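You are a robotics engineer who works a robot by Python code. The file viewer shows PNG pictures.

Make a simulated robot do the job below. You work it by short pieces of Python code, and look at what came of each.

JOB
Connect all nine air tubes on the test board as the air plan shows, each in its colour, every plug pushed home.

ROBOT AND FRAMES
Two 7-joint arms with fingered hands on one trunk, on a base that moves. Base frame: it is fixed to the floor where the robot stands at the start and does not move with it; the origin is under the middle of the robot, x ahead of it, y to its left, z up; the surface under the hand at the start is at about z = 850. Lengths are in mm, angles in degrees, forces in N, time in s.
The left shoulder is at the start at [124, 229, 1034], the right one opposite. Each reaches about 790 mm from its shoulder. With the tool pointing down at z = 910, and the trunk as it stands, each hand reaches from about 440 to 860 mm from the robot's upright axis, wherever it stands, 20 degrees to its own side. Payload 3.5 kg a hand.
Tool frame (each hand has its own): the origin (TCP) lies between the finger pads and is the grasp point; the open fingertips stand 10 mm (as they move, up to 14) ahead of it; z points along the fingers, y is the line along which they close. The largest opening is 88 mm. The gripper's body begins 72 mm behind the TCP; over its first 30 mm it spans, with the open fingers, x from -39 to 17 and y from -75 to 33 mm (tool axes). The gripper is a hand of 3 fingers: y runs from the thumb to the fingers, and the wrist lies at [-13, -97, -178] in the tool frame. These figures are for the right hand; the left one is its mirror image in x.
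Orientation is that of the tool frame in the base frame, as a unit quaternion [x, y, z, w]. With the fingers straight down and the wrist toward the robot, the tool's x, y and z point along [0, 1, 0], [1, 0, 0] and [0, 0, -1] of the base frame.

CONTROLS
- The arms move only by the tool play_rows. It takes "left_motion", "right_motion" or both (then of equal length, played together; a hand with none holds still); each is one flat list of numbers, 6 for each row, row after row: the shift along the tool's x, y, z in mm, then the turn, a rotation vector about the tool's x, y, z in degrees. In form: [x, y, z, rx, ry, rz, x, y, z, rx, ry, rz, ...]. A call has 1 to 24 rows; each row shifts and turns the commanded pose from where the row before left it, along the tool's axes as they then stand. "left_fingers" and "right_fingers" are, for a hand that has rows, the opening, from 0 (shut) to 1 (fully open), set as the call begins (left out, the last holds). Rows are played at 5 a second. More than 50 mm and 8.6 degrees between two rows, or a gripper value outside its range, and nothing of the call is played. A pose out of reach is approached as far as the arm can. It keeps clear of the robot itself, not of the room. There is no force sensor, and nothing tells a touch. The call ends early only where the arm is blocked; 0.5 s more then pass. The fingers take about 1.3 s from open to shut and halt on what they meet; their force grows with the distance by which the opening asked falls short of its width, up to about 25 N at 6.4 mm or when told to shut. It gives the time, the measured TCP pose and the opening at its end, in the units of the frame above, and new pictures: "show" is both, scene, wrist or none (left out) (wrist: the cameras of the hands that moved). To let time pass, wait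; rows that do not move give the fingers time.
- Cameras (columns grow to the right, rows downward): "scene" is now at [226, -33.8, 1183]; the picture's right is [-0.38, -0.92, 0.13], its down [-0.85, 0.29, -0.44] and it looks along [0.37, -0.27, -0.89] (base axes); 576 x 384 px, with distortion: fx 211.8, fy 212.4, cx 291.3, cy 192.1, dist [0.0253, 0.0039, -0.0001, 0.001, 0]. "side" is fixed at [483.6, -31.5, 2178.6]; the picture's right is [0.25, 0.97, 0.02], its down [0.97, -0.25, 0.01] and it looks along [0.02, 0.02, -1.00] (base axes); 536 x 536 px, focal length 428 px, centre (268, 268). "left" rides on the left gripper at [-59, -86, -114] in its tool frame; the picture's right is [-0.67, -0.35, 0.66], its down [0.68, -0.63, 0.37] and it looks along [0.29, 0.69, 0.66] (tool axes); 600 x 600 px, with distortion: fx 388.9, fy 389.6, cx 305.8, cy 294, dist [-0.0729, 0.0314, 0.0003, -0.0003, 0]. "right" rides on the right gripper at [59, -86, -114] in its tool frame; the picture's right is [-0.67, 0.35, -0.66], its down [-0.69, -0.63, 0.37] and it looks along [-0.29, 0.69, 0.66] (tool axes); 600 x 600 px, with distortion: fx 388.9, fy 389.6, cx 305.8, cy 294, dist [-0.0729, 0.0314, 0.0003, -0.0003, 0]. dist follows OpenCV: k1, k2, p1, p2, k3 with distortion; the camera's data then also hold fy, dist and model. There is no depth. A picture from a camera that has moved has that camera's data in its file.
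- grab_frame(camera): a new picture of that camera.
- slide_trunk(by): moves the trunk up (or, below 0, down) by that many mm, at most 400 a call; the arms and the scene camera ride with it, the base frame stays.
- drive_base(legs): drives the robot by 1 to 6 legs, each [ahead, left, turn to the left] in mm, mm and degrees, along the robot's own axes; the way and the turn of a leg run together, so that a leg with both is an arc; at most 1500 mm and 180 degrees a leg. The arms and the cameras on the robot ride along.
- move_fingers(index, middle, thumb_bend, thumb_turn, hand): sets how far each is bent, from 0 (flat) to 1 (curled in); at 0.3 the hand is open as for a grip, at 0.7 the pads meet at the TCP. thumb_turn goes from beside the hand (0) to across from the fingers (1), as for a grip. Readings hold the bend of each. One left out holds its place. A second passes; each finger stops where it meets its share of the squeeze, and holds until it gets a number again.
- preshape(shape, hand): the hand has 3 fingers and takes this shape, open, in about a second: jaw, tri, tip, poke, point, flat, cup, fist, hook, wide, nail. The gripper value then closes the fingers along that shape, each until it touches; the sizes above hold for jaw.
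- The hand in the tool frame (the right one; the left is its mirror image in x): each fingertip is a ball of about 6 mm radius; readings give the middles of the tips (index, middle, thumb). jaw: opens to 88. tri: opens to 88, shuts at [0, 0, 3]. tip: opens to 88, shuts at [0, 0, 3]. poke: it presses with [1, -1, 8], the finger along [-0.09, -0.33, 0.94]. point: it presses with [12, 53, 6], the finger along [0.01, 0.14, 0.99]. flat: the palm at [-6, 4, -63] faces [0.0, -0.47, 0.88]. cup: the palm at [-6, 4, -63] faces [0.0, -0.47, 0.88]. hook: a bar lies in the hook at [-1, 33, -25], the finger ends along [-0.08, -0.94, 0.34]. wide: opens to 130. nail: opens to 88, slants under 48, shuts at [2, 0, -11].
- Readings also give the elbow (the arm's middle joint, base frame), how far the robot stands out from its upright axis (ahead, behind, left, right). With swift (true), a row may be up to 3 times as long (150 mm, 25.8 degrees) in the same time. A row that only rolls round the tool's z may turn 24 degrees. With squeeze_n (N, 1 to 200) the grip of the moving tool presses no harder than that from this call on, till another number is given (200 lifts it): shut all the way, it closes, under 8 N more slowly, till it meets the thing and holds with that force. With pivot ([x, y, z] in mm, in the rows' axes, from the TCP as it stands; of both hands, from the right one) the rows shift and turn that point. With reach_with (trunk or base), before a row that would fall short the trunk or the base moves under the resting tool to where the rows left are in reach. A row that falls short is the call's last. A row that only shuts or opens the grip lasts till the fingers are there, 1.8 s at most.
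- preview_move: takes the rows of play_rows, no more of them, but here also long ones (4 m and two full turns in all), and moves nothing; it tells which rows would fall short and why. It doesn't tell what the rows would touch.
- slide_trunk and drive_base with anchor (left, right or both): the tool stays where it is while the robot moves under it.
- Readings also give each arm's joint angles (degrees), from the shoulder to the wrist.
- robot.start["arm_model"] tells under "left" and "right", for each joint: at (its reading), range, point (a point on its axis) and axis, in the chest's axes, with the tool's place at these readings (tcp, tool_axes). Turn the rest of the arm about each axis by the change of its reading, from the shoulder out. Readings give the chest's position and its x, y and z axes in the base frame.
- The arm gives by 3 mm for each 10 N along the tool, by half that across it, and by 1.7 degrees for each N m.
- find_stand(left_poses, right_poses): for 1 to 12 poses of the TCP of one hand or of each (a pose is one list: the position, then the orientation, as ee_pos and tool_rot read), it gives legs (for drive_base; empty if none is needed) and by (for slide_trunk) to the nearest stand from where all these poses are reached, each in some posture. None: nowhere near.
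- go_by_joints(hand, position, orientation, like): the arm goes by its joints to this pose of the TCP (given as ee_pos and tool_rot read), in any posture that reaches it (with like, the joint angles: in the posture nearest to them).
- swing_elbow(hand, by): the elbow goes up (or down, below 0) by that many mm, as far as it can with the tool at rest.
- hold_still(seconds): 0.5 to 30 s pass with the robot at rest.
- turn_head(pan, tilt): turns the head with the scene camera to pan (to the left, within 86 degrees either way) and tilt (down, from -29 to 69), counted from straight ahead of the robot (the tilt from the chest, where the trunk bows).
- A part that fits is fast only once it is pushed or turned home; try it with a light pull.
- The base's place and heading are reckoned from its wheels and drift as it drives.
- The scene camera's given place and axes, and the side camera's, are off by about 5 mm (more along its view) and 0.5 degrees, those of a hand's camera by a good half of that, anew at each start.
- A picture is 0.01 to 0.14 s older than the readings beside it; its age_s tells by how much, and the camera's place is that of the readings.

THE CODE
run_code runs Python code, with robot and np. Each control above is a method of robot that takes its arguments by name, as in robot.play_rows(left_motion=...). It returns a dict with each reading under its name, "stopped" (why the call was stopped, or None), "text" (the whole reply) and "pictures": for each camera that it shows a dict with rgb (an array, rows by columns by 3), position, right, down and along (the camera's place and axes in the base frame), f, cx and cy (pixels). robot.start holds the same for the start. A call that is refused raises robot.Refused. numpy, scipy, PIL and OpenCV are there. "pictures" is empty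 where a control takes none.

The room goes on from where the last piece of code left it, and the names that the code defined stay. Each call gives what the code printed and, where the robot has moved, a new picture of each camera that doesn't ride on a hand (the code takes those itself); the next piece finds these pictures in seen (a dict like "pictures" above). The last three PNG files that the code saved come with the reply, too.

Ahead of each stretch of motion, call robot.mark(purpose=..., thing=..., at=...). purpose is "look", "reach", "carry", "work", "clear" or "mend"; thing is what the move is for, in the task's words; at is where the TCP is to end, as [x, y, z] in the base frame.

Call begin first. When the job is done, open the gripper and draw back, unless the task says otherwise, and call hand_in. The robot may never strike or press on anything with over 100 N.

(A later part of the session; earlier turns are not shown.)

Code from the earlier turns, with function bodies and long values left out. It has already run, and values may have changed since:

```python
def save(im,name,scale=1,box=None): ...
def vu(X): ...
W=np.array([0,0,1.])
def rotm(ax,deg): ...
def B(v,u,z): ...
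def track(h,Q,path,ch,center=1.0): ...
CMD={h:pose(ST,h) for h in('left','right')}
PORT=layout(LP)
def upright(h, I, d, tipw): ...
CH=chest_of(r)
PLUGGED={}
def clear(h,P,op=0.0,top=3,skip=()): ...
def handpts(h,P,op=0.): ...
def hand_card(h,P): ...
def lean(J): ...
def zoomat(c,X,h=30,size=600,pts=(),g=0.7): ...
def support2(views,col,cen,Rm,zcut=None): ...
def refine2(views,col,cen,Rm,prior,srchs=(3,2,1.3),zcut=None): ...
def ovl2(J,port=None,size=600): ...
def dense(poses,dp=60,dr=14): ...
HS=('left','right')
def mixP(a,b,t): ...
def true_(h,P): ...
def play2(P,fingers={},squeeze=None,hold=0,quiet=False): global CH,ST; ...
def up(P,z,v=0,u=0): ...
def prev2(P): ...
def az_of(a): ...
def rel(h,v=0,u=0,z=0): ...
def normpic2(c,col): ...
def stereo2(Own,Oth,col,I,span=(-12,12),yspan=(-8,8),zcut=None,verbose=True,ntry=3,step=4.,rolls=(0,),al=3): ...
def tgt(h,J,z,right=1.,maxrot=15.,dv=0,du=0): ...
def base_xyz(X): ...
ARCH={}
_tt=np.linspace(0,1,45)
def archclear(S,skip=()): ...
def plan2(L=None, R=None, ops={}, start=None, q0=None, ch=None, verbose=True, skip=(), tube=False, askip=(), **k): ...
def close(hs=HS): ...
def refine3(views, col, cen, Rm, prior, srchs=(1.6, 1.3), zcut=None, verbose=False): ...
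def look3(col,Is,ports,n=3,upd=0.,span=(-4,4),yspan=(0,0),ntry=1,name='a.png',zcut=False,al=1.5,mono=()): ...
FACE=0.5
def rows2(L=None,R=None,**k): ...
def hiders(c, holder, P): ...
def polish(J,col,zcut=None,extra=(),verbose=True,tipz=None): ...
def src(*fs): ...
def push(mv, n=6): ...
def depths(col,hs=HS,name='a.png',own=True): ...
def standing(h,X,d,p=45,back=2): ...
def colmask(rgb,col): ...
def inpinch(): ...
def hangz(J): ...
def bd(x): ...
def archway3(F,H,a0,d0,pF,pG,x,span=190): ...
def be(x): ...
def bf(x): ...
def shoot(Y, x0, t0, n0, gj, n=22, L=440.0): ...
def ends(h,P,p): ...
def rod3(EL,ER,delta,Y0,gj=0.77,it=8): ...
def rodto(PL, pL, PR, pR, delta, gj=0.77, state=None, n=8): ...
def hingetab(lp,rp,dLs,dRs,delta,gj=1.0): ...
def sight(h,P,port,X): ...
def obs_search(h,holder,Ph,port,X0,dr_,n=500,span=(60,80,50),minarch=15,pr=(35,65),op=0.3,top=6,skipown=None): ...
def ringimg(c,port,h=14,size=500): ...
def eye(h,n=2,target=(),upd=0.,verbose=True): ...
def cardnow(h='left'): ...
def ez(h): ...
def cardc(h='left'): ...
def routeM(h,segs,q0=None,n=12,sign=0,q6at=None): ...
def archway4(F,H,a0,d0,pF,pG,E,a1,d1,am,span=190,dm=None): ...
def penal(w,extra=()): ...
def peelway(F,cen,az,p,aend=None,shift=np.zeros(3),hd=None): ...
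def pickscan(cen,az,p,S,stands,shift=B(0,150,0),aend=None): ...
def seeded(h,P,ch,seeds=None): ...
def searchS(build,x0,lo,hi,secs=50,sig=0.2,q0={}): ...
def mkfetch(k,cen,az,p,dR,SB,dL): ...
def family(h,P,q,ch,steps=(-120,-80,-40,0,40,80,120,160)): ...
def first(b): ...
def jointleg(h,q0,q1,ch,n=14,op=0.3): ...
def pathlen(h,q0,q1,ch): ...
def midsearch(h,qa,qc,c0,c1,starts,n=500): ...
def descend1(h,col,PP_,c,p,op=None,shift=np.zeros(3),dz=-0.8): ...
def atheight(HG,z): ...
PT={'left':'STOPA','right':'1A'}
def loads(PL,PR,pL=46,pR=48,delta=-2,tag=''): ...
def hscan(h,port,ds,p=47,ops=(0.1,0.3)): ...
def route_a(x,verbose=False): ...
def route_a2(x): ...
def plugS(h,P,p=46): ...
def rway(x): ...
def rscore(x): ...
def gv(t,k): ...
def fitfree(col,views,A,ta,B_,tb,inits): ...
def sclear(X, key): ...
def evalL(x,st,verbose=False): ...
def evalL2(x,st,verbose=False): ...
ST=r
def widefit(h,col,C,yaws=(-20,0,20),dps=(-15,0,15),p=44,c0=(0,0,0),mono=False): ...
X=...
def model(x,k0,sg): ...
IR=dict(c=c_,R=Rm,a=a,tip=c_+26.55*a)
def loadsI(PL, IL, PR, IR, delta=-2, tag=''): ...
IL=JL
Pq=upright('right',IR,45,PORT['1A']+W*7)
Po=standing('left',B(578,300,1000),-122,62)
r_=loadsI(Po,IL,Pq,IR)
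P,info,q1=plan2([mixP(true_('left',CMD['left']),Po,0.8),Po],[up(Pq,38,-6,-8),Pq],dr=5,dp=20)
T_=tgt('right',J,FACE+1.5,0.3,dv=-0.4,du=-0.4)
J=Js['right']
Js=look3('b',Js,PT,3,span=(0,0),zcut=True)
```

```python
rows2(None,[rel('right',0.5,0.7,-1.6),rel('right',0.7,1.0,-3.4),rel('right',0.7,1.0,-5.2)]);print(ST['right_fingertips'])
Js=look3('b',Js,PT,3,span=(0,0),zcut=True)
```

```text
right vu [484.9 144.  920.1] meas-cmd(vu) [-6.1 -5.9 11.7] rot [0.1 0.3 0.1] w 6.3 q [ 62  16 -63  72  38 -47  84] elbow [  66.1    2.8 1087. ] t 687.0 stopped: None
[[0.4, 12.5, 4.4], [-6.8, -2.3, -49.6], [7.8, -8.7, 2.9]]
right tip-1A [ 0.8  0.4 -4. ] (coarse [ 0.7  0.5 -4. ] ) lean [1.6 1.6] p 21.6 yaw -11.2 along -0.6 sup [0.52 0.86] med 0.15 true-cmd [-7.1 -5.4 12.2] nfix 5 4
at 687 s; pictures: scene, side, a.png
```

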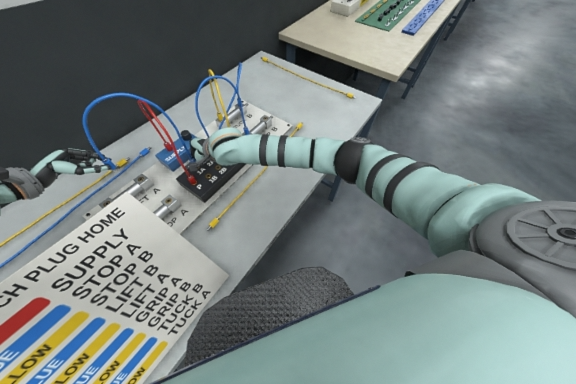

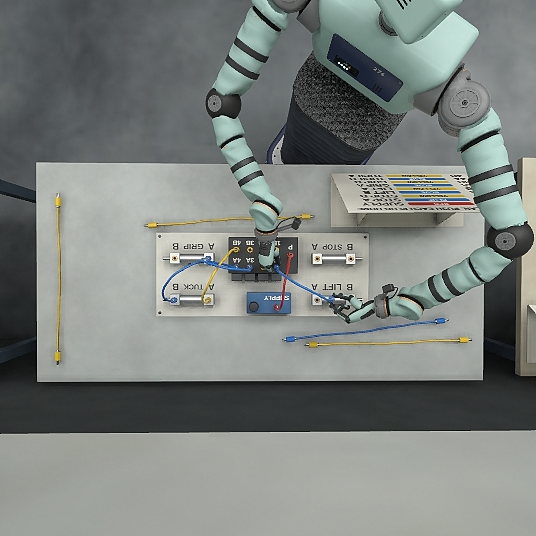

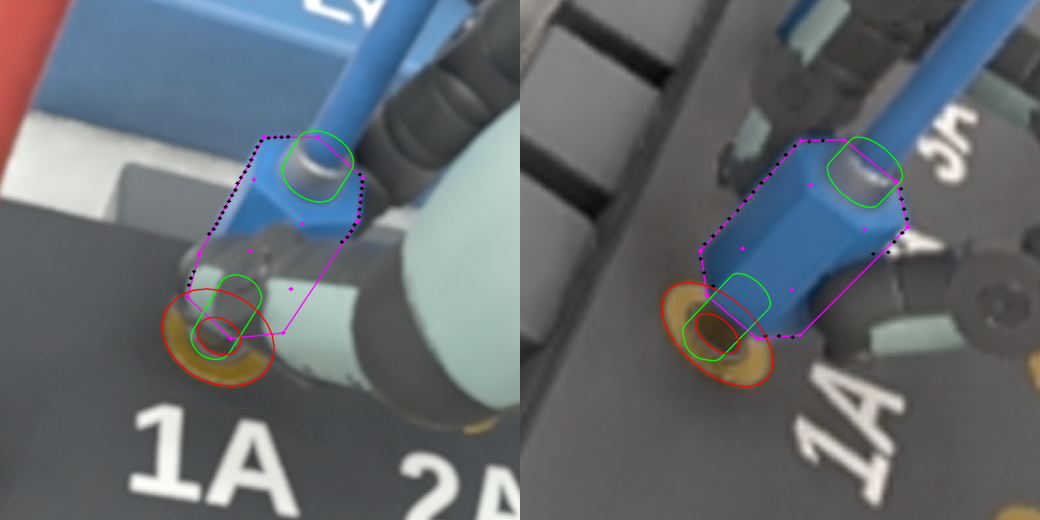

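```python
push({'right':(0,0,15.0)});print(ST['right_fingertips'])
D=depths('b',('right',))
```

```text
right vu [484.2 142.9 911.1] meas-cmd(vu) [-6.8 -7.  17.7] rot [-0.3  0.5 -0.2] w 7.0 q [ 61  16 -63  70  36 -45  83] elbow [  66.8    7.2 1080.9] t 688.6 stopped: None
[[0.4, 12.5, 4.4], [-6.8, -2.3, -49.6], [14.2, -1.7, 0.2]]
1A depth 7.3 lean [-0.1 -0.3] sup 0.25 med 0.43 [11, 20]
    right true-cmd [-7.8 -6.7 18.4] nfix 5 4
at 689 s; pictures: scene, side, a.png
```

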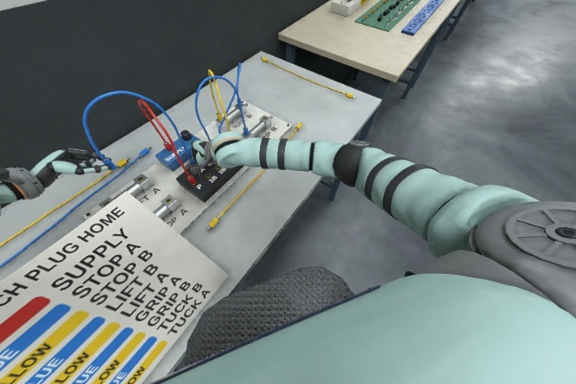

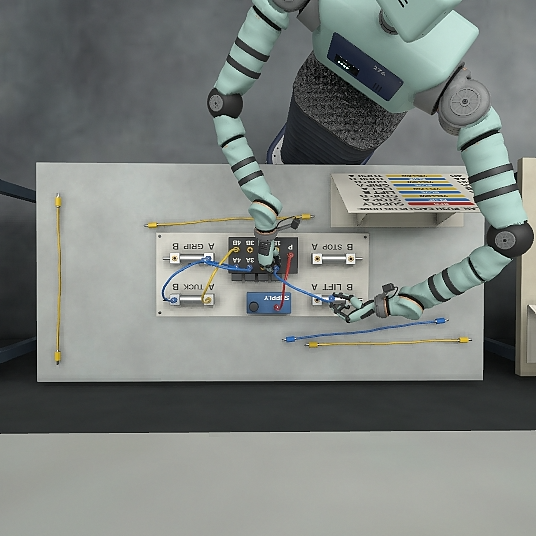

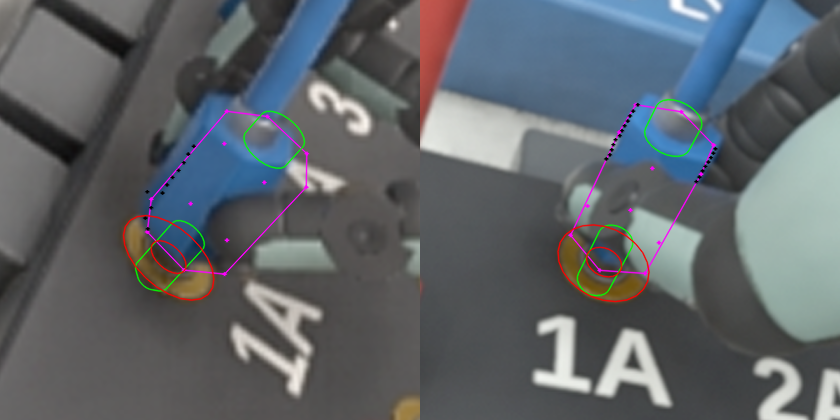

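```python
C={h:eye(h,3,('1A','STOPA'),verbose=False) for h in HS};best=None
for lv in(-20,-10,0):
  for lu in(-10,0,10):
    for dz in(-5,-9):
      a=np.array(B(lv,lu,0))/57.3-W;a/=np.linalg.norm(a);R0_=Js['right']['Rw'];ax=np.cross(R0_[:,2],a);Rw=rotm(ax/np.linalg.norm(ax),np.degrees(np.arcsin(np.linalg.norm(ax))))@R0_
      cw=PORT['1A']+W*dz-26.55*a;tp,tR=C['right']['tool'];I=dict(c=tR.T@(cw-tp),R=tR.T@Rw,a=tR.T@a);I['tip']=I['c']+26.55*I['a']
      J=stereo2(C['right'],C['left'],'b',I,(0,0),(0,0),zcut=PORT['1A'][2]+1.5,rolls=(0,-20,20),ntry=1,verbose=False)
      if best is None or sum(J['sups'])>sum(best['sups']): best=J
best['port']='1A';K=polish(best,'b',PORT['1A'][2]+1.5,verbose=False);print('tip',vu(K['tw']-PORT['1A']),'lean',lean(K).round(1),'centre',vu(K['cw']-PORT['1A']),best['sups'],'p',K['p'])
T_=np.array(ST['right_fingertips'])[[0,2]];loc=(T_-K['c'])@K['R'];print(loc.round(1),np.degrees(np.arctan2(loc[:,1],loc[:,0])).round(),[vu(tp+tR@x-PORT['1A']) for x in T_])
save(ovl2(K,'1A',700),'a.png');save(np.hstack([zoomat(C[h],PORT['1A']+W*18,35,700) for h in('right','left')]),'b.png')
```

```text
tip [-3.3  3.  -5.6] lean [-11.    6.8] centre [ 1.7 -0.1 20.2] [np.float64(0.37158974970842845), np.float64(0.7253146283470299)] p 21.385748886720116
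[[ 8.3  7.5  3.8]
 [-8.  -4.4  1.9]] [  42. -151.] [array([ 6.2, -9.3, 14.3]), array([-4.6,  6.7, 20.4])]
at 689 s; pictures: a.png, b.png
```

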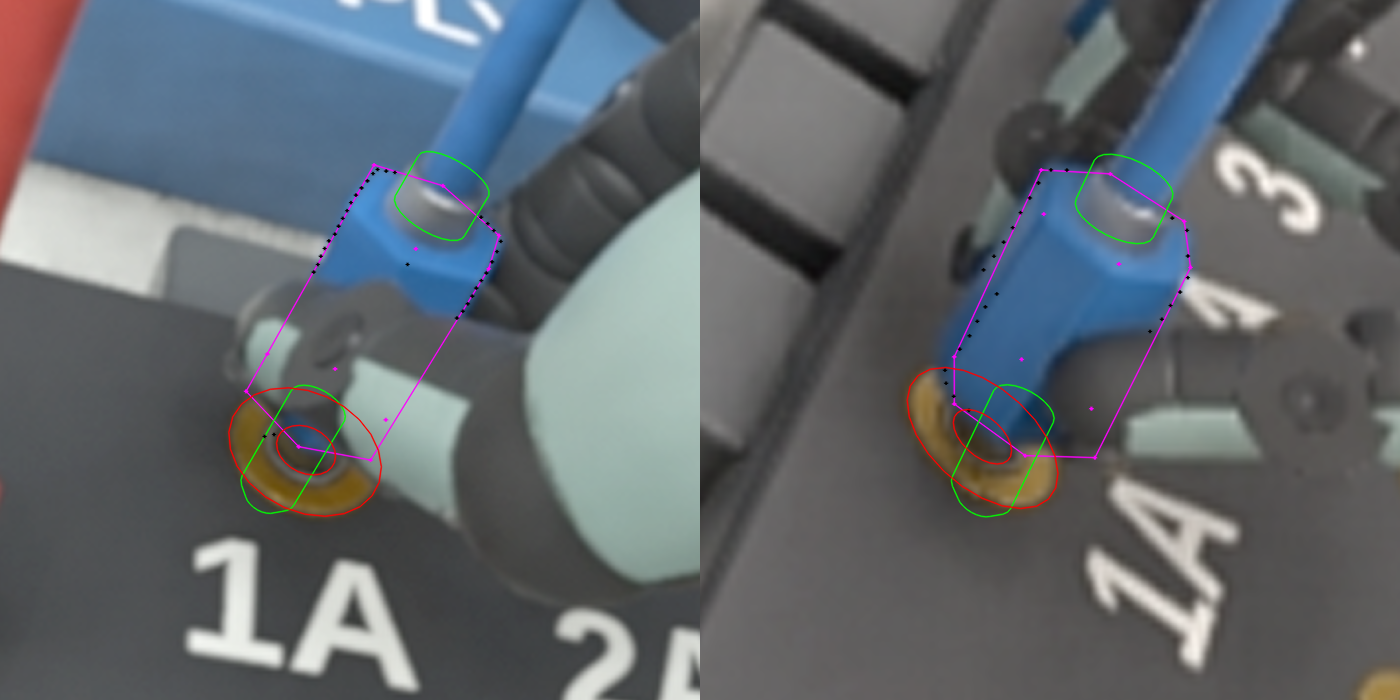

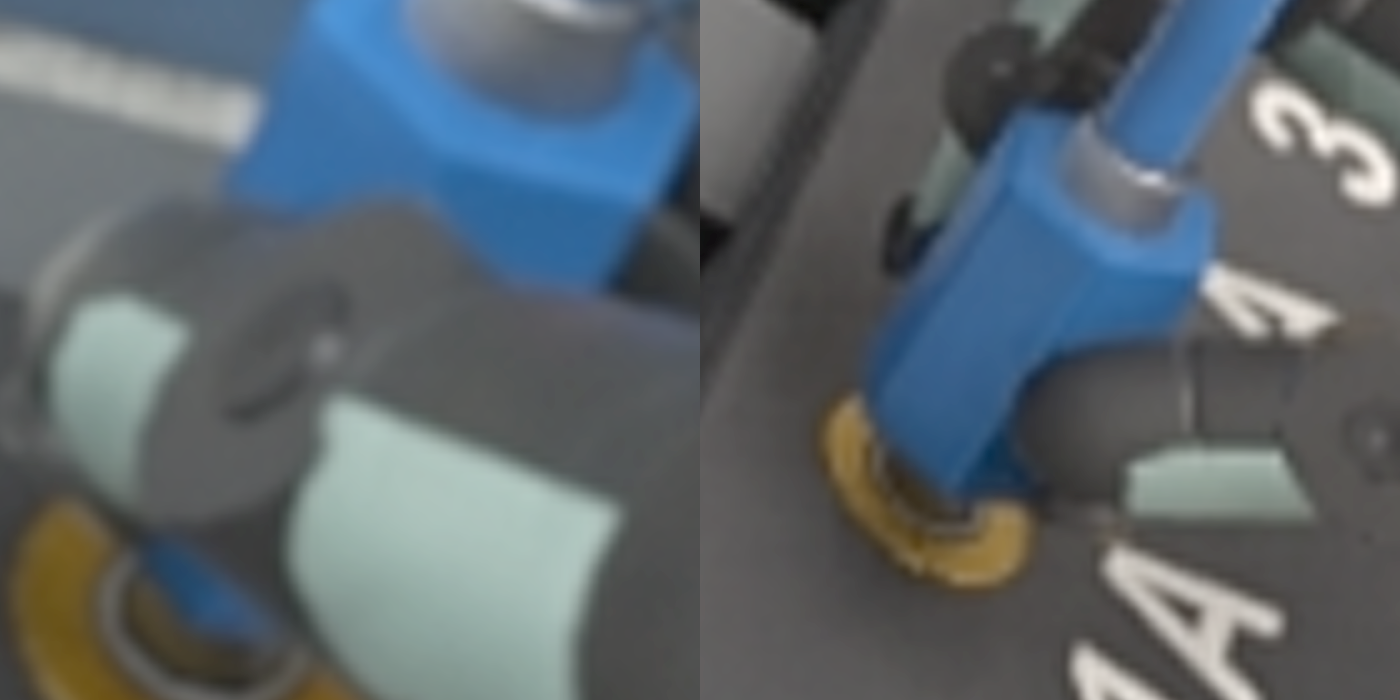

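```python
def leanfit(h,col,C,z0=-6.,name='a.png'):
    o='left' if h=='right' else 'right';port=PT[h];X=PORT[port];views=[(C[o],hiders(C[o],h,C[h]['tool'])),(C[h],'own')];nv=[(normpic2(c,col),m_) for c,m_ in views];res=[]
    def prior(c2,R2): a=R2[:,2];t=c2+a*(X[2]-2-c2[2])/a[2];return np.r_[(t-X)[:2]/0.35*0.6*3,np.degrees(a[:2])/25*0.6*3]
    G_=[]
    for lv in range(-12,13,4):
      for lu in range(-12,13,4):
        a=np.array(B(lv,lu,0))/57.3-W;a/=np.linalg.norm(a);ax=np.cross(-W,a);Q=rotm(ax/np.linalg.norm(ax),np.degrees(np.arcsin(np.linalg.norm(ax)))) if lv or lu else np.eye(3)
        for z in(z0-2,z0,z0+2):
          for r_ in(0,20,40):
            Rw=Q@np.diag([1.,-1,-1])@rotm([0,0,1],r_);cw=X-2*W-a*(26.55+z+2);G_.append((sum(support2(nv,col,cw,Rw,X[2]+0.3)),cw,Rw))
    G_.sort(key=lambda g:-g[0])
    for _,cw,Rw in G_[:5]:
        c1,R1,es,med=refine2(nv,col,cw,Rw,prior,(3,2),X[2]+0.3);res.append((sum(support2(nv,col,c1,R1,X[2]+0.3)),c1,R1))
    su,c1,R1=max(res,key=lambda r:r[0]);c1,R1,es,med=refine3(views,col,c1,R1,prior,(1.4,1.2),X[2]+0.3)
    J=dict(cw=c1,Rw=R1,tw=c1+26.55*R1[:,2],pic=views[0][0],es=es[0],pic2=views[1][0],es2=es[1],port=port);J['depth']=X[2]-J['tw'][2]
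    print(port,'depth %.1f'%J['depth'],'lean',lean(J).round(1),'centre',vu(c1-X),'sup %.2f med %.2f'%(su/2,med));save(ovl2(J,port,600),name);return J
J=leanfit('right','b',C)
```

```text
1A depth 5.6 lean [-6.3  0.9] centre [ 2.5 -0.3 20.7] sup 0.56 med 0.23
at 689 s; pictures: a.png
```

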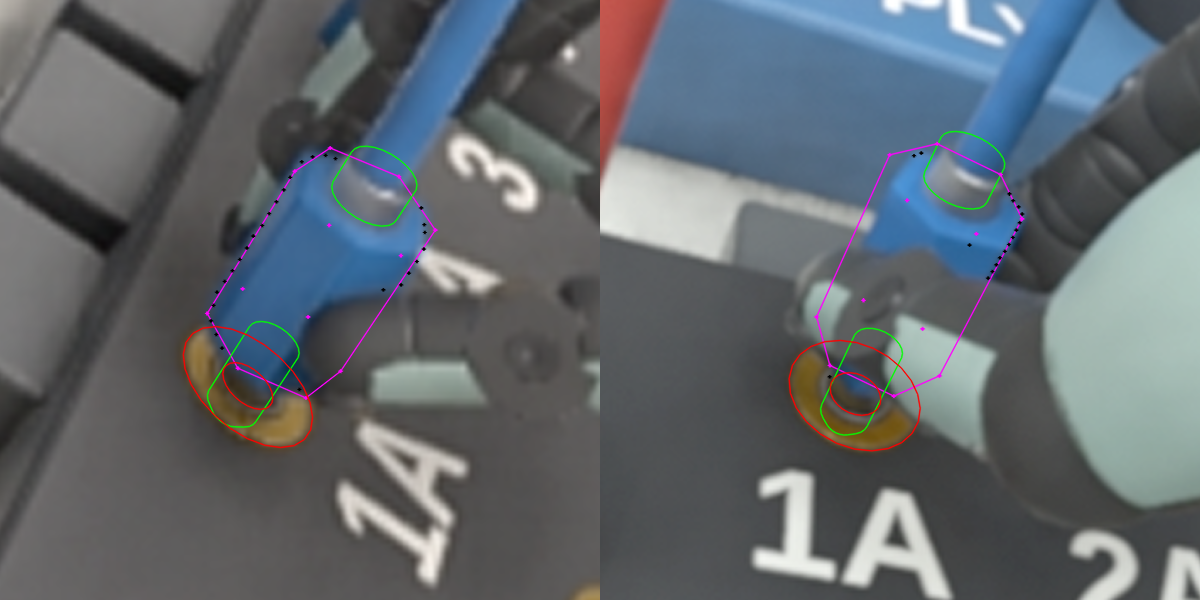

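```python
rows2(None,[rel('right',-1.5,0.3,0.5),rel('right',-3,0.6,0.5),rel('right',-3.8,0.7,0)]);print(ST['right_fingertips'])
C={h:eye(h,3,('1A','STOPA'),verbose=False) for h in HS};print(vu(C['right']['off']));J=leanfit('right','b',C,-8)
save(np.hstack([zoomat(C[h],PORT['1A']+W*18,45,700) for h in('left','right')]),'b.png')
```

```text
right vu [482.8 142.  909.9] meas-cmd(vu) [-4.4 -8.7 16.5] rot [-0.5  0.4 -0.1] w 6.8 q [ 60  16 -63  72  35 -46  84] elbow [  62.2    6.1 1082. ] t 689.4 stopped: None
[[0.4, 12.5, 4.4], [-6.8, -2.3, -49.6], [14.2, -1.7, 0.2]]
[-6.4 -7.8 17.6]
1A depth 7.3 lean [-1.9  5. ] centre [ 0.7 -1.9 19.1] sup 0.56 med 0.17
at 691 s; pictures: scene, side, a.png, b.png
```

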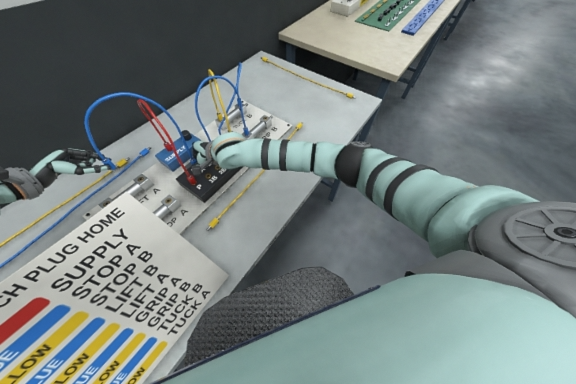

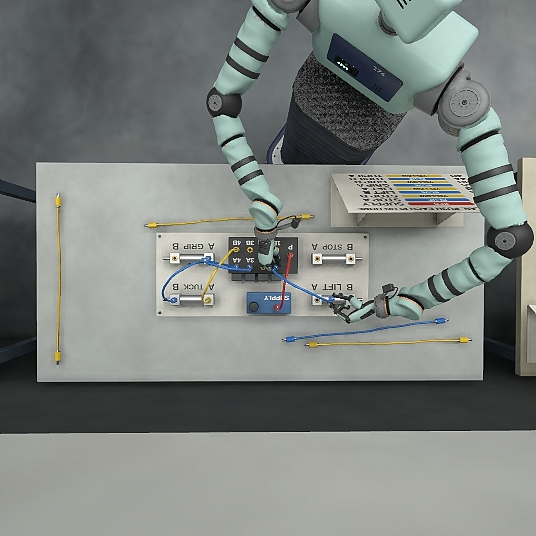

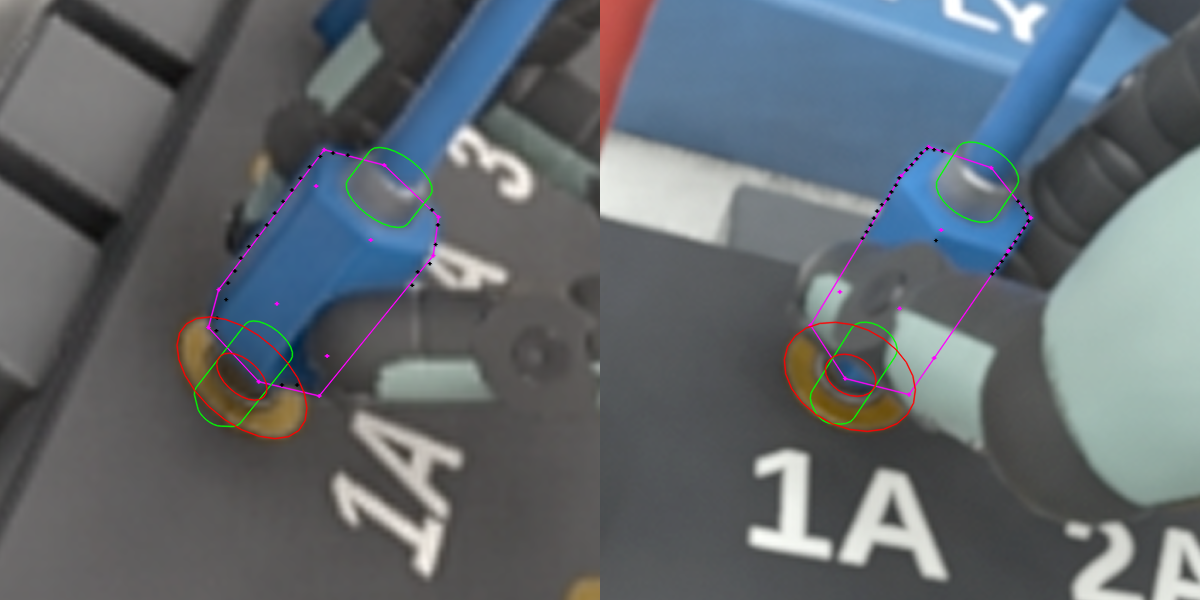

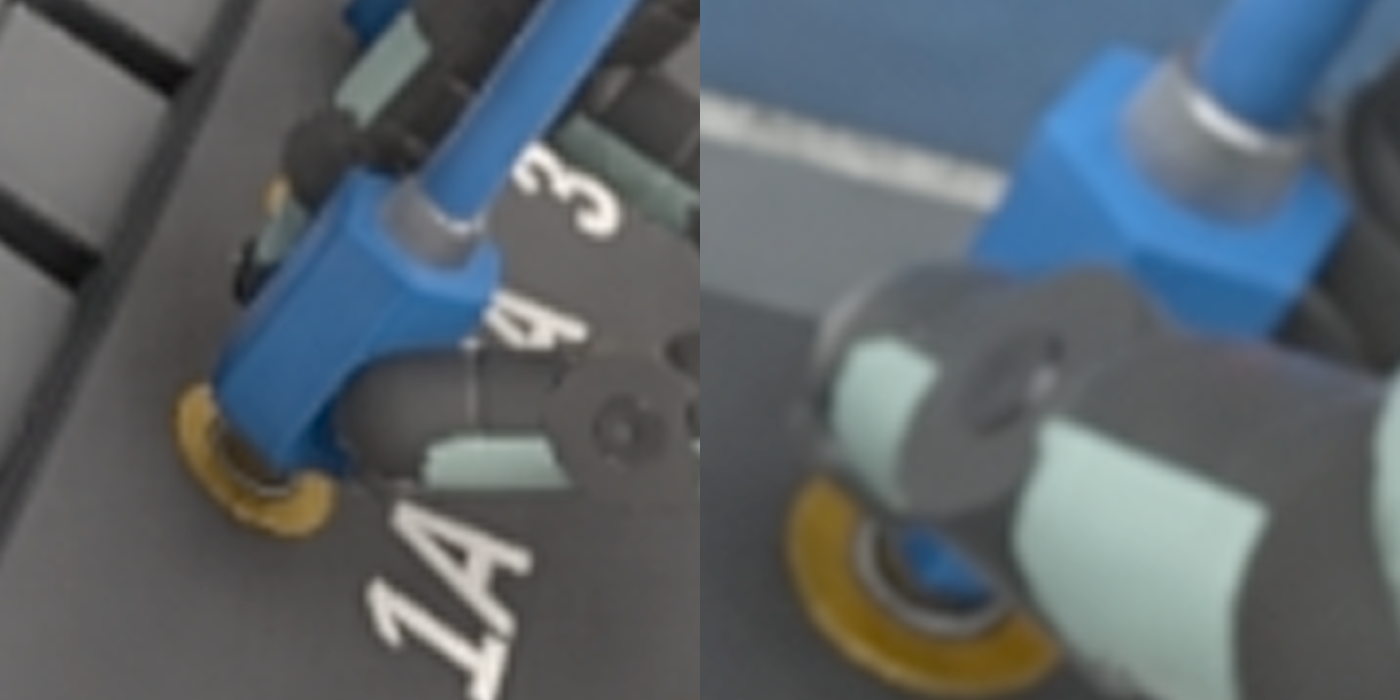

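```python
rows2(None,[rel('right',-0.2,1.3,0),rel('right',-0.4,2.4,-0.5),rel('right',-0.4,2.8,-1.5),rel('right',-0.4,2.8,-2.5)]);print(ST['right_fingertips'])
C={h:eye(h,3,('1A','STOPA'),verbose=False) for h in HS};print(vu(C['right']['off']));J=leanfit('right','b',C,-10)
save(np.hstack([zoomat(C[h],PORT['1A']+W*18,45,700) for h in('left','right')]),'b.png')
```

```text
right vu [482.  144.3 907.9] meas-cmd(vu) [-4.8 -9.1 17. ] rot [-0.7  0.3 -0. ] w 6.7 q [ 60  16 -64  72  34 -46  85] elbow [  62.1    6.4 1082.4] t 691.7 stopped: None
[[0.1, 14.2, 4.0], [-6.8, -2.3, -49.6], [14.7, -1.5, -0.9]]
[-6.6 -9.5 17.9]
1A depth 8.5 lean [-1.5  2.4] centre [ 0.5 -0.8 18. ] sup 0.55 med 0.22
at 692 s; pictures: scene, side, a.png, b.png
```

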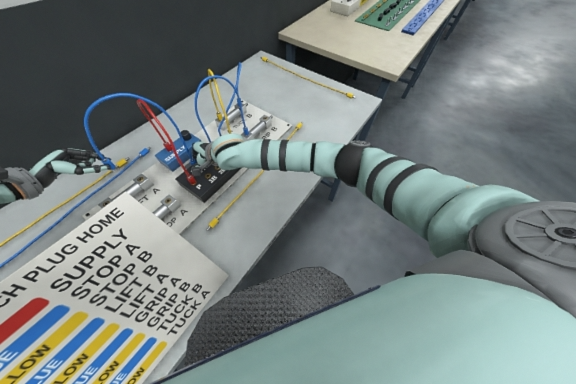

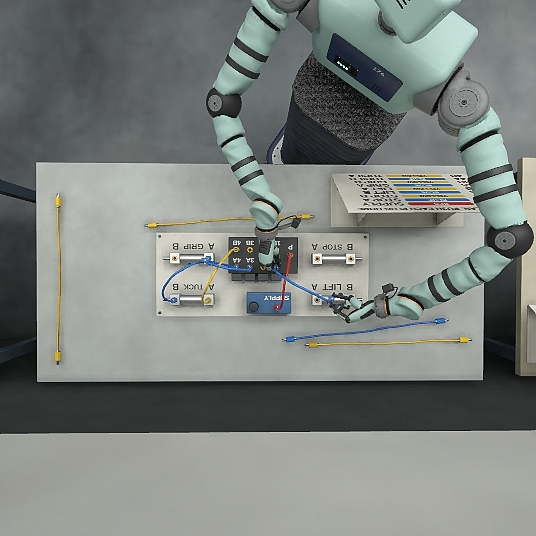

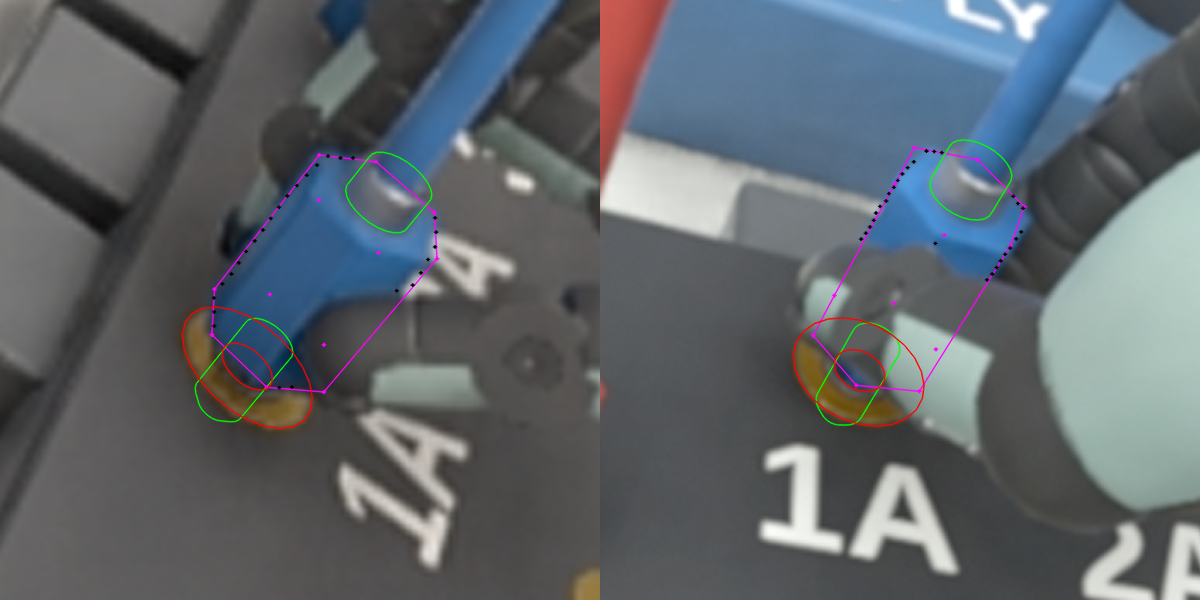

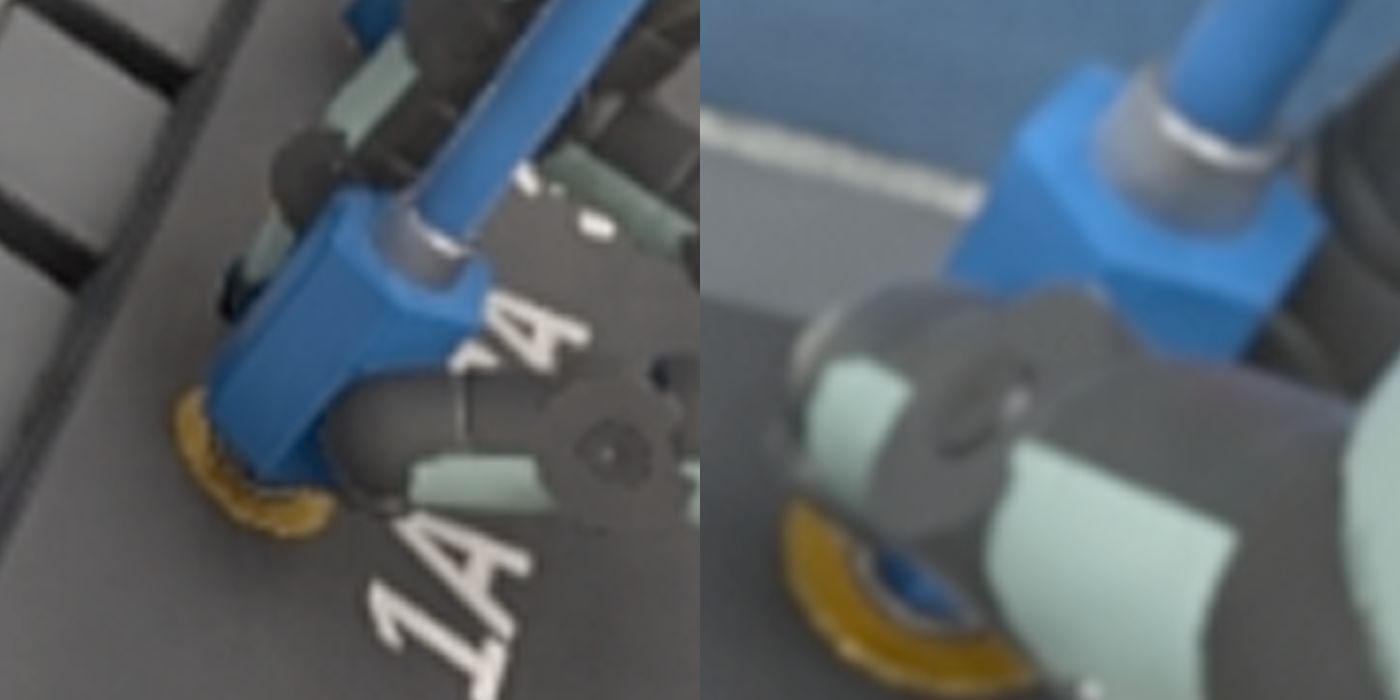

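```python
print('corner az',(az_of(J['Rw'][:,0])%60));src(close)
ca=az_of(J['Rw'][:,0])%60
for d in(ca-60,ca,ca+60):
  if 10<d<70:
    for dd in(-8,0,8):
      Pg=standing('right',J['cw']+W*1.0,d+dd,42);print(round(d+dd),clear('right',Pg,0.26,2),archclear(handpts('right',Pg,0.26)),archclear(handpts('right',up(Pg,-6),0.1)))
```

```text
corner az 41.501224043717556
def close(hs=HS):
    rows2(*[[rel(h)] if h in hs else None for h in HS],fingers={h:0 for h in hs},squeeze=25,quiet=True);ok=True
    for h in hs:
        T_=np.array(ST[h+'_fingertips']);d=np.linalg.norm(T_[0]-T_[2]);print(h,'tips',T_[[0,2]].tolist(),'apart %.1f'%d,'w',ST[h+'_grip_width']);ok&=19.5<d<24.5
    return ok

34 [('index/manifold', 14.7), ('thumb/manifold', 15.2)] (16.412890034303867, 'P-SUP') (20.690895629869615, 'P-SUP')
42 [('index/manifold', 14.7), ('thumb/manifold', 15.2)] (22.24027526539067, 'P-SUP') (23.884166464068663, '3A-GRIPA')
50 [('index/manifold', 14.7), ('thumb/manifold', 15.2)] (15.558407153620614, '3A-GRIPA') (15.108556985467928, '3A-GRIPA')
at 692 s; pictures: none, as the robot has not moved
```

```python
Pg=standing('right',J['cw']+W*1.2-B(0.4,-0.6,0),42,42)
robot.mark(purpose='mend',thing='blue plug in 1A: grip it anew, square and higher',at=base_xyz(Pg[0]))
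rows2(None,[rel('right',0,-2,4),rel('right',0,-4,8)],quiet=True)
P0r=true_('right',CMD['right'])
rows2(None,[up(P0r,0.5),up(P0r,1.5),mixP(up(P0r,4),Pg,0.5),Pg],fingers={'right':0.28});print(ST['right_fingertips'])
C={h:eye(h,3,('1A','STOPA'),upd=1. if h=='right' else 0) for h in HS};J=leanfit('right','b',C,-8.5)
tp,tR=C['right']['tool'];print('plug centre in tool',(tR.T@(J['cw']-tp)).round(1),'corner az',az_of(J['Rw'][:,0])%60)
```

```text
right vu [490.7 147.9 919.6] meas-cmd(vu) [-5.2 -5.1  9.6] rot [0.2 0.3 0. ] w 24.9 q [ 52   9 -51  73  28 -58 112] elbow [  51.4   38.6 1043.4] t 695.7 stopped: None
[[-0.5, 19.2, 3.0], [-7.7, -3.1, -39.3], [0.2, -19.3, 2.9]]
left fix by 1A 2B LIFTA true-cmd [-2.  -2.   0.6]
right fix by 1B 2B true-cmd [-7.  -4.8 10.6]
1A depth 8.3 lean [0.5 1.6] centre [-0.1 -0.5 18.2] sup 0.88 med 0.21
plug centre in tool [-3.  -0.   5.2] corner az 37.45389162606686
at 696 s; pictures: scene, side, a.png
```

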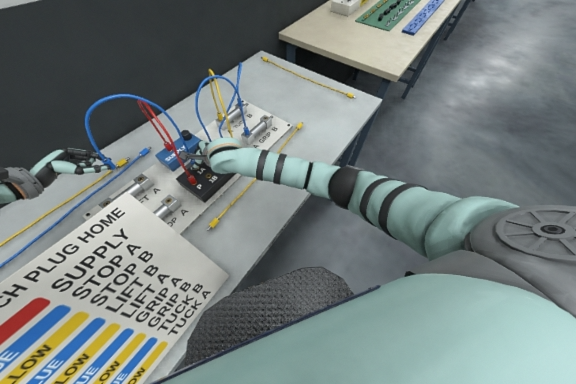

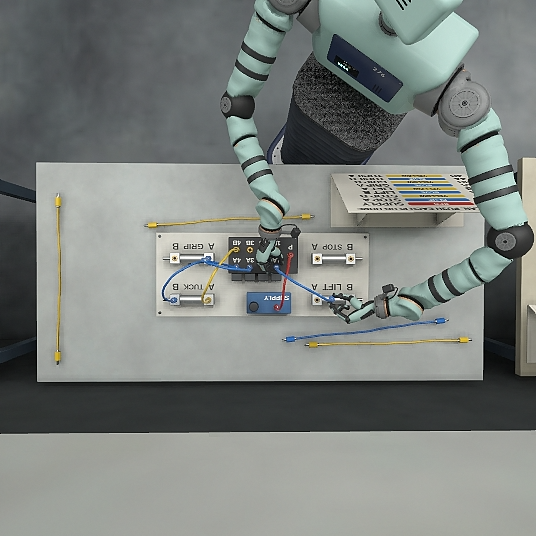

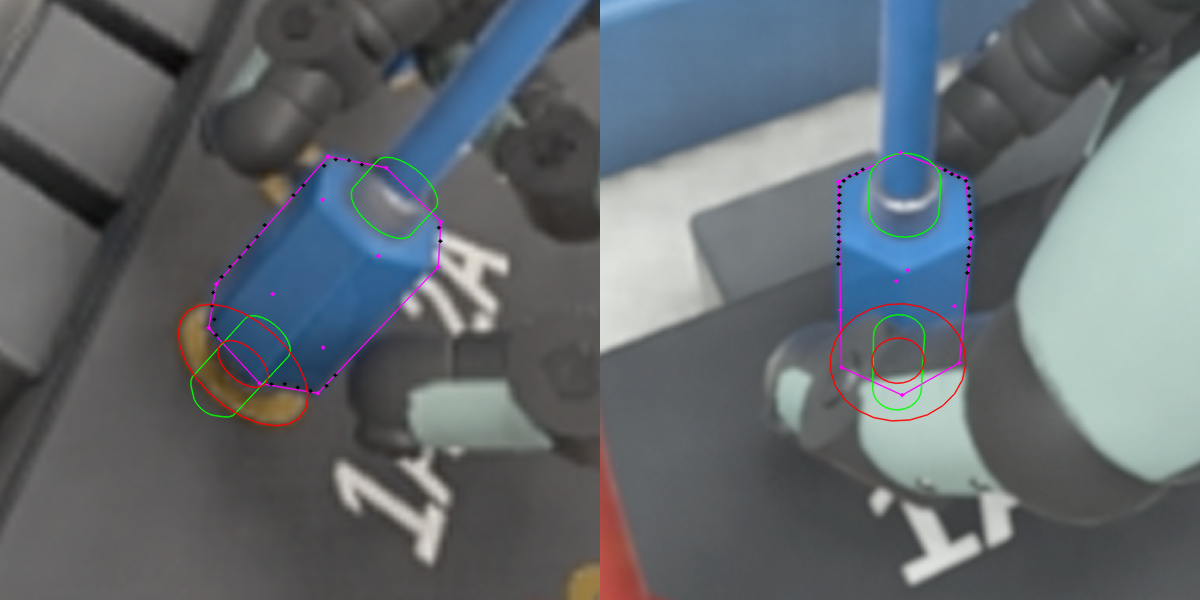

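```python
robot.mark(purpose='work',thing='blue plug into port 1A',at=base_xyz(up(true_('right',CMD['right']),-5)[0]))
if close(('right',)):
    push({'right':(0,0,14.0)},5);print(ST['right_fingertips'])
    D=depths('b',('right',))
```

```text
right tips [[1.3, 10.8, 3.6], [1.4, -9.9, 2.2]] apart 20.7 w 9.2
right vu [489.3 146.8 912. ] meas-cmd(vu) [-6.6 -6.3 16. ] rot [ 0.3  0.6 -0.2] w 9.3 q [ 52   9 -51  71  26 -55 111] elbow [  52.4   41.4 1038.6] t 698.5 stopped: None
[[1.3, 10.8, 3.6], [-7.8, -2.7, -48.8], [1.8, -9.6, 2.6]]
1A depth 12.7 lean [-0.3  1.4] sup 0.82 med 0.16 [24, 30]
    right true-cmd [-7.3 -5.  16.4] nfix 2 2
at 699 s; pictures: scene, side, a.png
```

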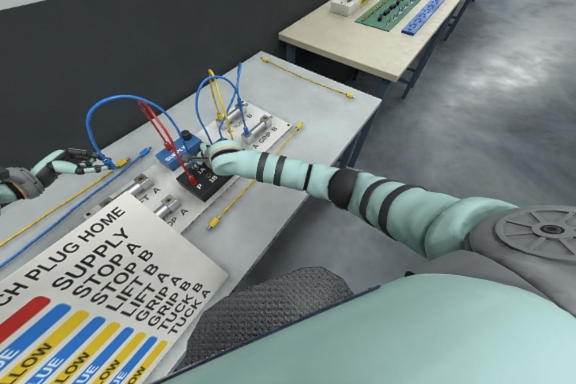

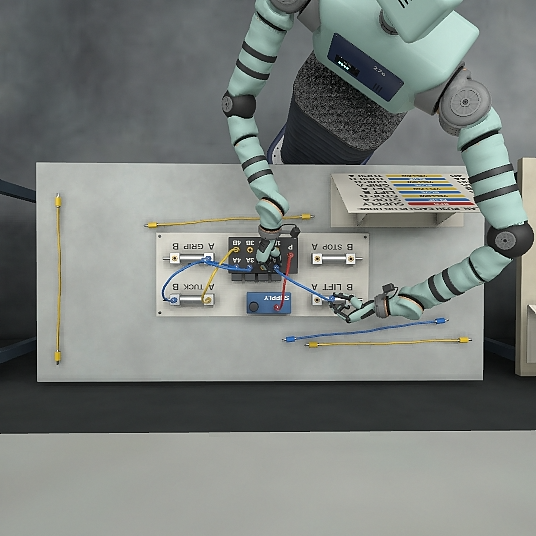

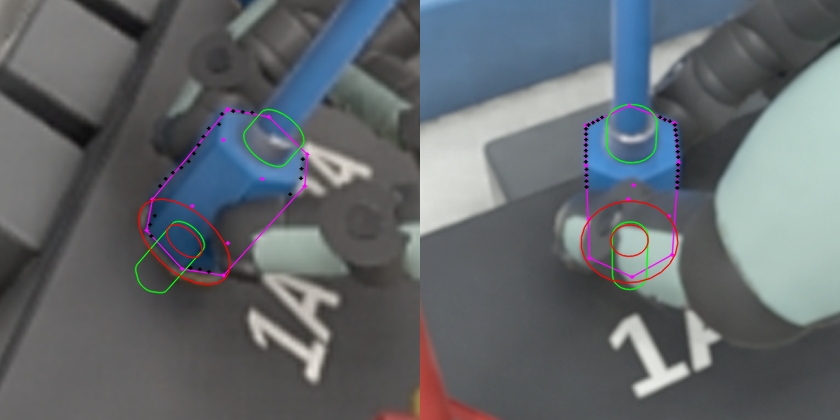

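```python
push({'right':(0,0.4,2.6)},2);print(ST['right_fingertips'])
D=depths('b',('right',))
```

```text
right vu [490.2 148.1 910. ] meas-cmd(vu) [-5.7 -5.4 16.6] rot [ 0.3  0.7 -0.4] w 9.5 q [ 51   9 -51  71  26 -54 111] elbow [  51.1   42.2 1044.4] t 699.4 stopped: None
[[1.3, 10.8, 3.6], [-7.8, -2.7, -48.8], [2.9, -10.7, 2.0]]
1A depth 12.9 lean [-0.6  0.9] sup 0.82 med 0.18 [26, 32]
    right true-cmd [-7.6 -5.3 18.4] nfix 2 2
at 699 s; pictures: scene, side, a.png
```

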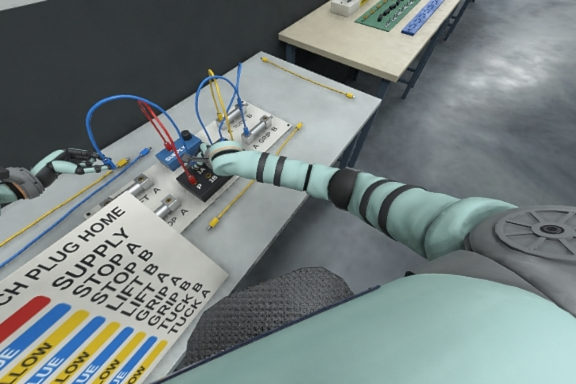

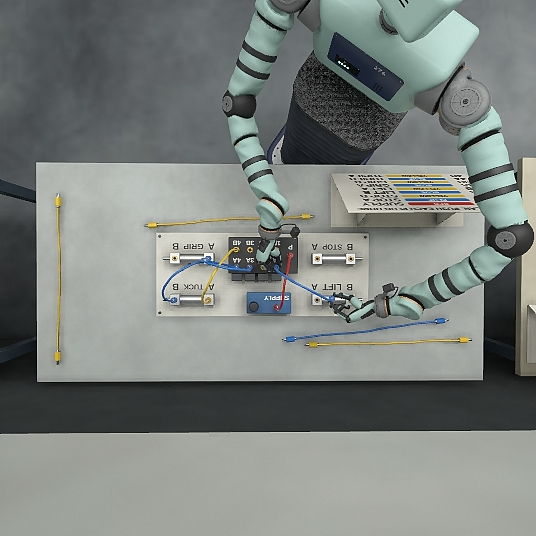

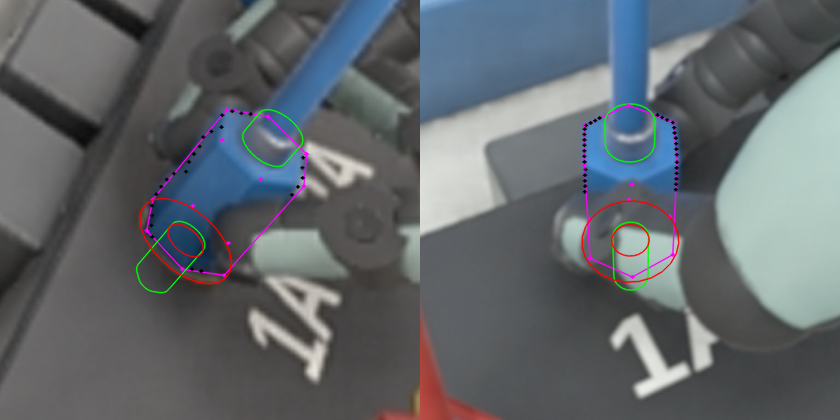

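```python
rows2(None,[rel('right',0,0,z) for z in(4.5,9,12.5)]);print(ST['right_fingertips'])
D=depths('b',('right',))
C={h:eye(h,3,('1A','STOPA'),verbose=False) for h in HS}
JL=stereo2(C['left'],None,'b',IL,(-8,8),(-4,4),rolls=(0,12,-12),verbose=False);print('left p',JL['p'],JL['a'].round(2),JL['sup'],JL['c'].round(1),ST['left_fingertips'])
P0={h:true_(h,CMD[h]) for h in HS}
for pp in(62,54):
  for dL in(-135,-125,-118,-110):
    Pq=standing('left',PORT['STOPA']+W*32,dL,pp);T=track('left',ST['left_joint angles'],dense([P0['left'],up(Pq,30,20,10),Pq,up(Pq,-19)],25,5),CH)
    print(pp,dL,T['Q'][0].round(),'card',round(T['card'][0]),round(hand_card('left',up(Pq,-19))),clear('left',up(Pq,-19),0.3,2))
```

```text
right vu [490.6 148.1 913.1] meas-cmd(vu) [-5.3 -5.3  7.2] rot [ 0.2  0.1 -0.1] w 9.8 q [ 51   9 -50  72  27 -56 111] elbow [  52.4   40.3 1041.3] t 700.2 stopped: None
[[1.6, 10.3, 3.7], [-7.8, -2.7, -48.8], [0.5, -9.4, 2.8]]
1A depth 12.7 lean [-0.1  0.9] sup 0.85 med 0.27 [24, 30]
    right true-cmd [-7.2 -4.8  8.7] nfix 2 2
left p 55.30792741500267 [ 0.82 -0.05  0.57] 0.7094142240147258 [ 0.7 -0.8  6. ] [[-0.4, 11.1, 3.1], [7.2, -2.4, -45.4], [-1.1, -12.2, 2.4]]
62 -135 [ 60.  67. -96.  87.  25.  34. 101.] card 31 111 [('index/stop', 8.8), ('thumb/stop', 9.0)]
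62 -125 [ 50.  70. -85.  95.  45.  20.  87.] card 14 91 [('index/stop', 8.8), ('thumb/stop', 9.0)]
62 -118 [ 34.  68. -64. 100.  63.   7.  70.] card -20 77 [('index/stop', 9.0), ('thumb/stop', 9.2)]
62 -110 [ 11.  53. -31. 105.  56. -16.  73.] card -48 63 [('index/stop', 9.3), ('thumb/stop', 9.4)]
54 -135 [ 63.  69. -98.  92.  25.  23. 102.] card 45 95 [('index/stop', 8.7), ('thumb/stop', 9.1)]
54 -125 [ 49.  71. -80. 100.  45.   7.  89.] card 17 77 [('index/stop', 8.8), ('thumb/stop', 9.1)]
54 -118 [ 29.  67. -54. 104.  50.  -9.  85.] card -28 65 [('index/stop', 9.0), ('thumb/stop', 9.3)]
54 -110 [ 15.  56. -34. 108.  43. -26.  90.] card -42 52 [('index/stop', 9.3), ('thumb/stop', 9.5)]
at 700 s; pictures: scene, side, a.png
```

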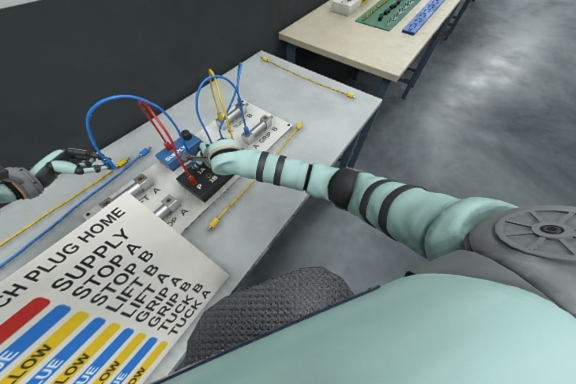

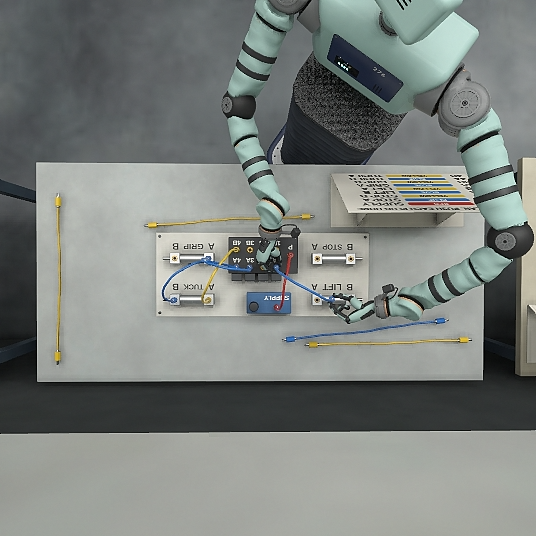

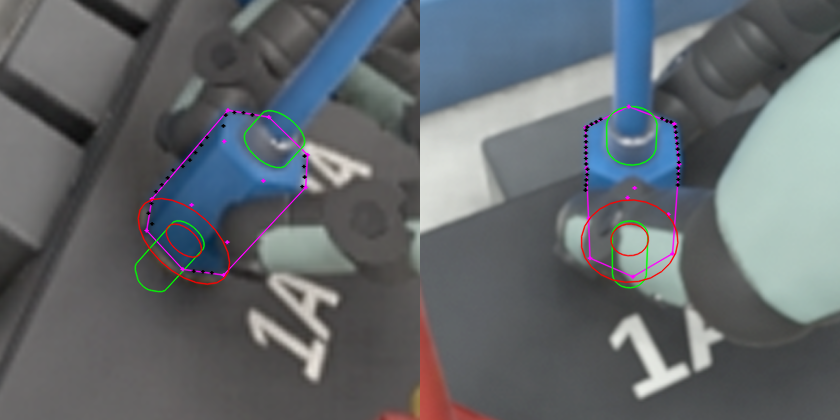

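```python
for dL in(-132,-122):
    Pq=standing('left',PORT['STOPA']+W*20,dL,54);T=track('left',ST['left_joint angles'],dense([P0['left'],up(Pq,30,20,10),Pq],25,5),CH);print(dL);family('left',Pq,T['Q'][0],CH,(0,30,60,90))
PLUGGED.append('1A') if isinstance(PLUGGED,list) else PLUGGED.add('1A')
Pq=standing('left',PORT['STOPA']+W*30,-132,54)
r_=loads(Pq,standing('right',PORT['1A']+W*13.5,38,45),54,45);X=r_['X'];ARCH['1A-STOPA']=dict(X=np.array([np.interp(_tt,np.linspace(0,1,len(X)),X[:,j]) for j in range(3)]).T,col='b',a='1A',b='STOPA')
res=obs_search('right','left',Pq,'STOPA',B(390,150,965),(35,100),n=700,span=(60,70,45),top=8)
```

```text
-132
    0 [ 62  71 -95  96  31  18  99] elbow z 1200 card 45
    30 [  73   69 -112   95   52   25   80] elbow z 1227 card 65
    60 [  87   63 -134   95   68   39   67] elbow z 1259 card 74
    90 [  92   58 -143   95   72   46   63] elbow z 1272 card 77
-122
    0 [ 41  71 -69 103  51   0  85] elbow z 1154 card 1
    30 [ 41  71 -69 103  51   0  85] elbow z 1154 card 1
    60 [ 41  71 -69 103  51   0  85] elbow z 1154 card 1
    90 [ 41  71 -69 103  51   0  85] elbow z 1154 card 1
Traceback (most recent call last):
  File "code438", line 3, in <module>
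    PLUGGED.append('1A') if isinstance(PLUGGED,list) else PLUGGED.add('1A')
                                                          ^^^^^^^^^^^
AttributeError: 'dict' object has no attribute 'add'
at 700 s; pictures: none, as the robot has not moved
```

```python
print(PLUGGED);PLUGGED['1A']='b'
Pq=standing('left',PORT['STOPA']+W*30,-132,54)
r_=loads(Pq,standing('right',PORT['1A']+W*13.5,38,45),54,45);X=r_['X'];ARCH['1A-STOPA']=dict(X=np.array([np.interp(_tt,np.linspace(0,1,len(X)),X[:,j]) for j in range(3)]).T,col='b',a='1A',b='STOPA')
res=obs_search('right','left',Pq,'STOPA',B(390,150,965),(35,100),n=700,span=(60,70,45),top=8)
```

```text
{'4A': 'b', 'TUCKB': 'b', '4B': 'y', 'TUCKA': 'y', '3A': 'b', 'GRIPA': 'b', 'P': 'r', 'SUP': 'r'}
 hinge [-30.2 -38.7] side [-5.7 -3.7] tw 23.3 ok apex [ 463.  201. 1116.] arch 21
[0.92 1.  ] [440. 152. 944.] 56 63 253 44 38 74 arch 23 [ 45.  24. -53.  85.  40. -27.  94.]
[0.92 1.  ] [432. 151. 934.] 94 46 268 56 38 78 arch 19 [ 61.  20. -56.  58. 120. -53.  13.]
[0.91 1.  ] [426. 150. 925.] 81 55 265 52 34 81 arch 20 [ 57.  26. -61.  68. 116. -34.  20.]
[0.91 1.  ] [424. 152. 934.] 94 43 268 53 39 77 arch 23 [ 62.  23. -59.  63. 116. -51.  16.]
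[0.91 1.  ] [429. 152. 944.] 79 39 259 46 44 70 arch 23 [ 62.  28. -63.  79.  81. -41.  56.]
[0.91 1.  ] [415. 161. 946.] 67 58 270 42 38 74 arch 35 [ 52.  31. -62.  87.  63. -24.  76.]
[0.91 1.  ] [415. 153. 946.] 53 58 263 37 39 71 arch 46 [ 40.  24. -49.  94.  35. -40. 101.]
[0.91 1.  ] [412. 171. 934.] 54 61 252 34 36 72 arch 32 [ 38.  23. -51.  93.  31. -34. 101.]
at 700 s; pictures: none, as the robot has not moved
```

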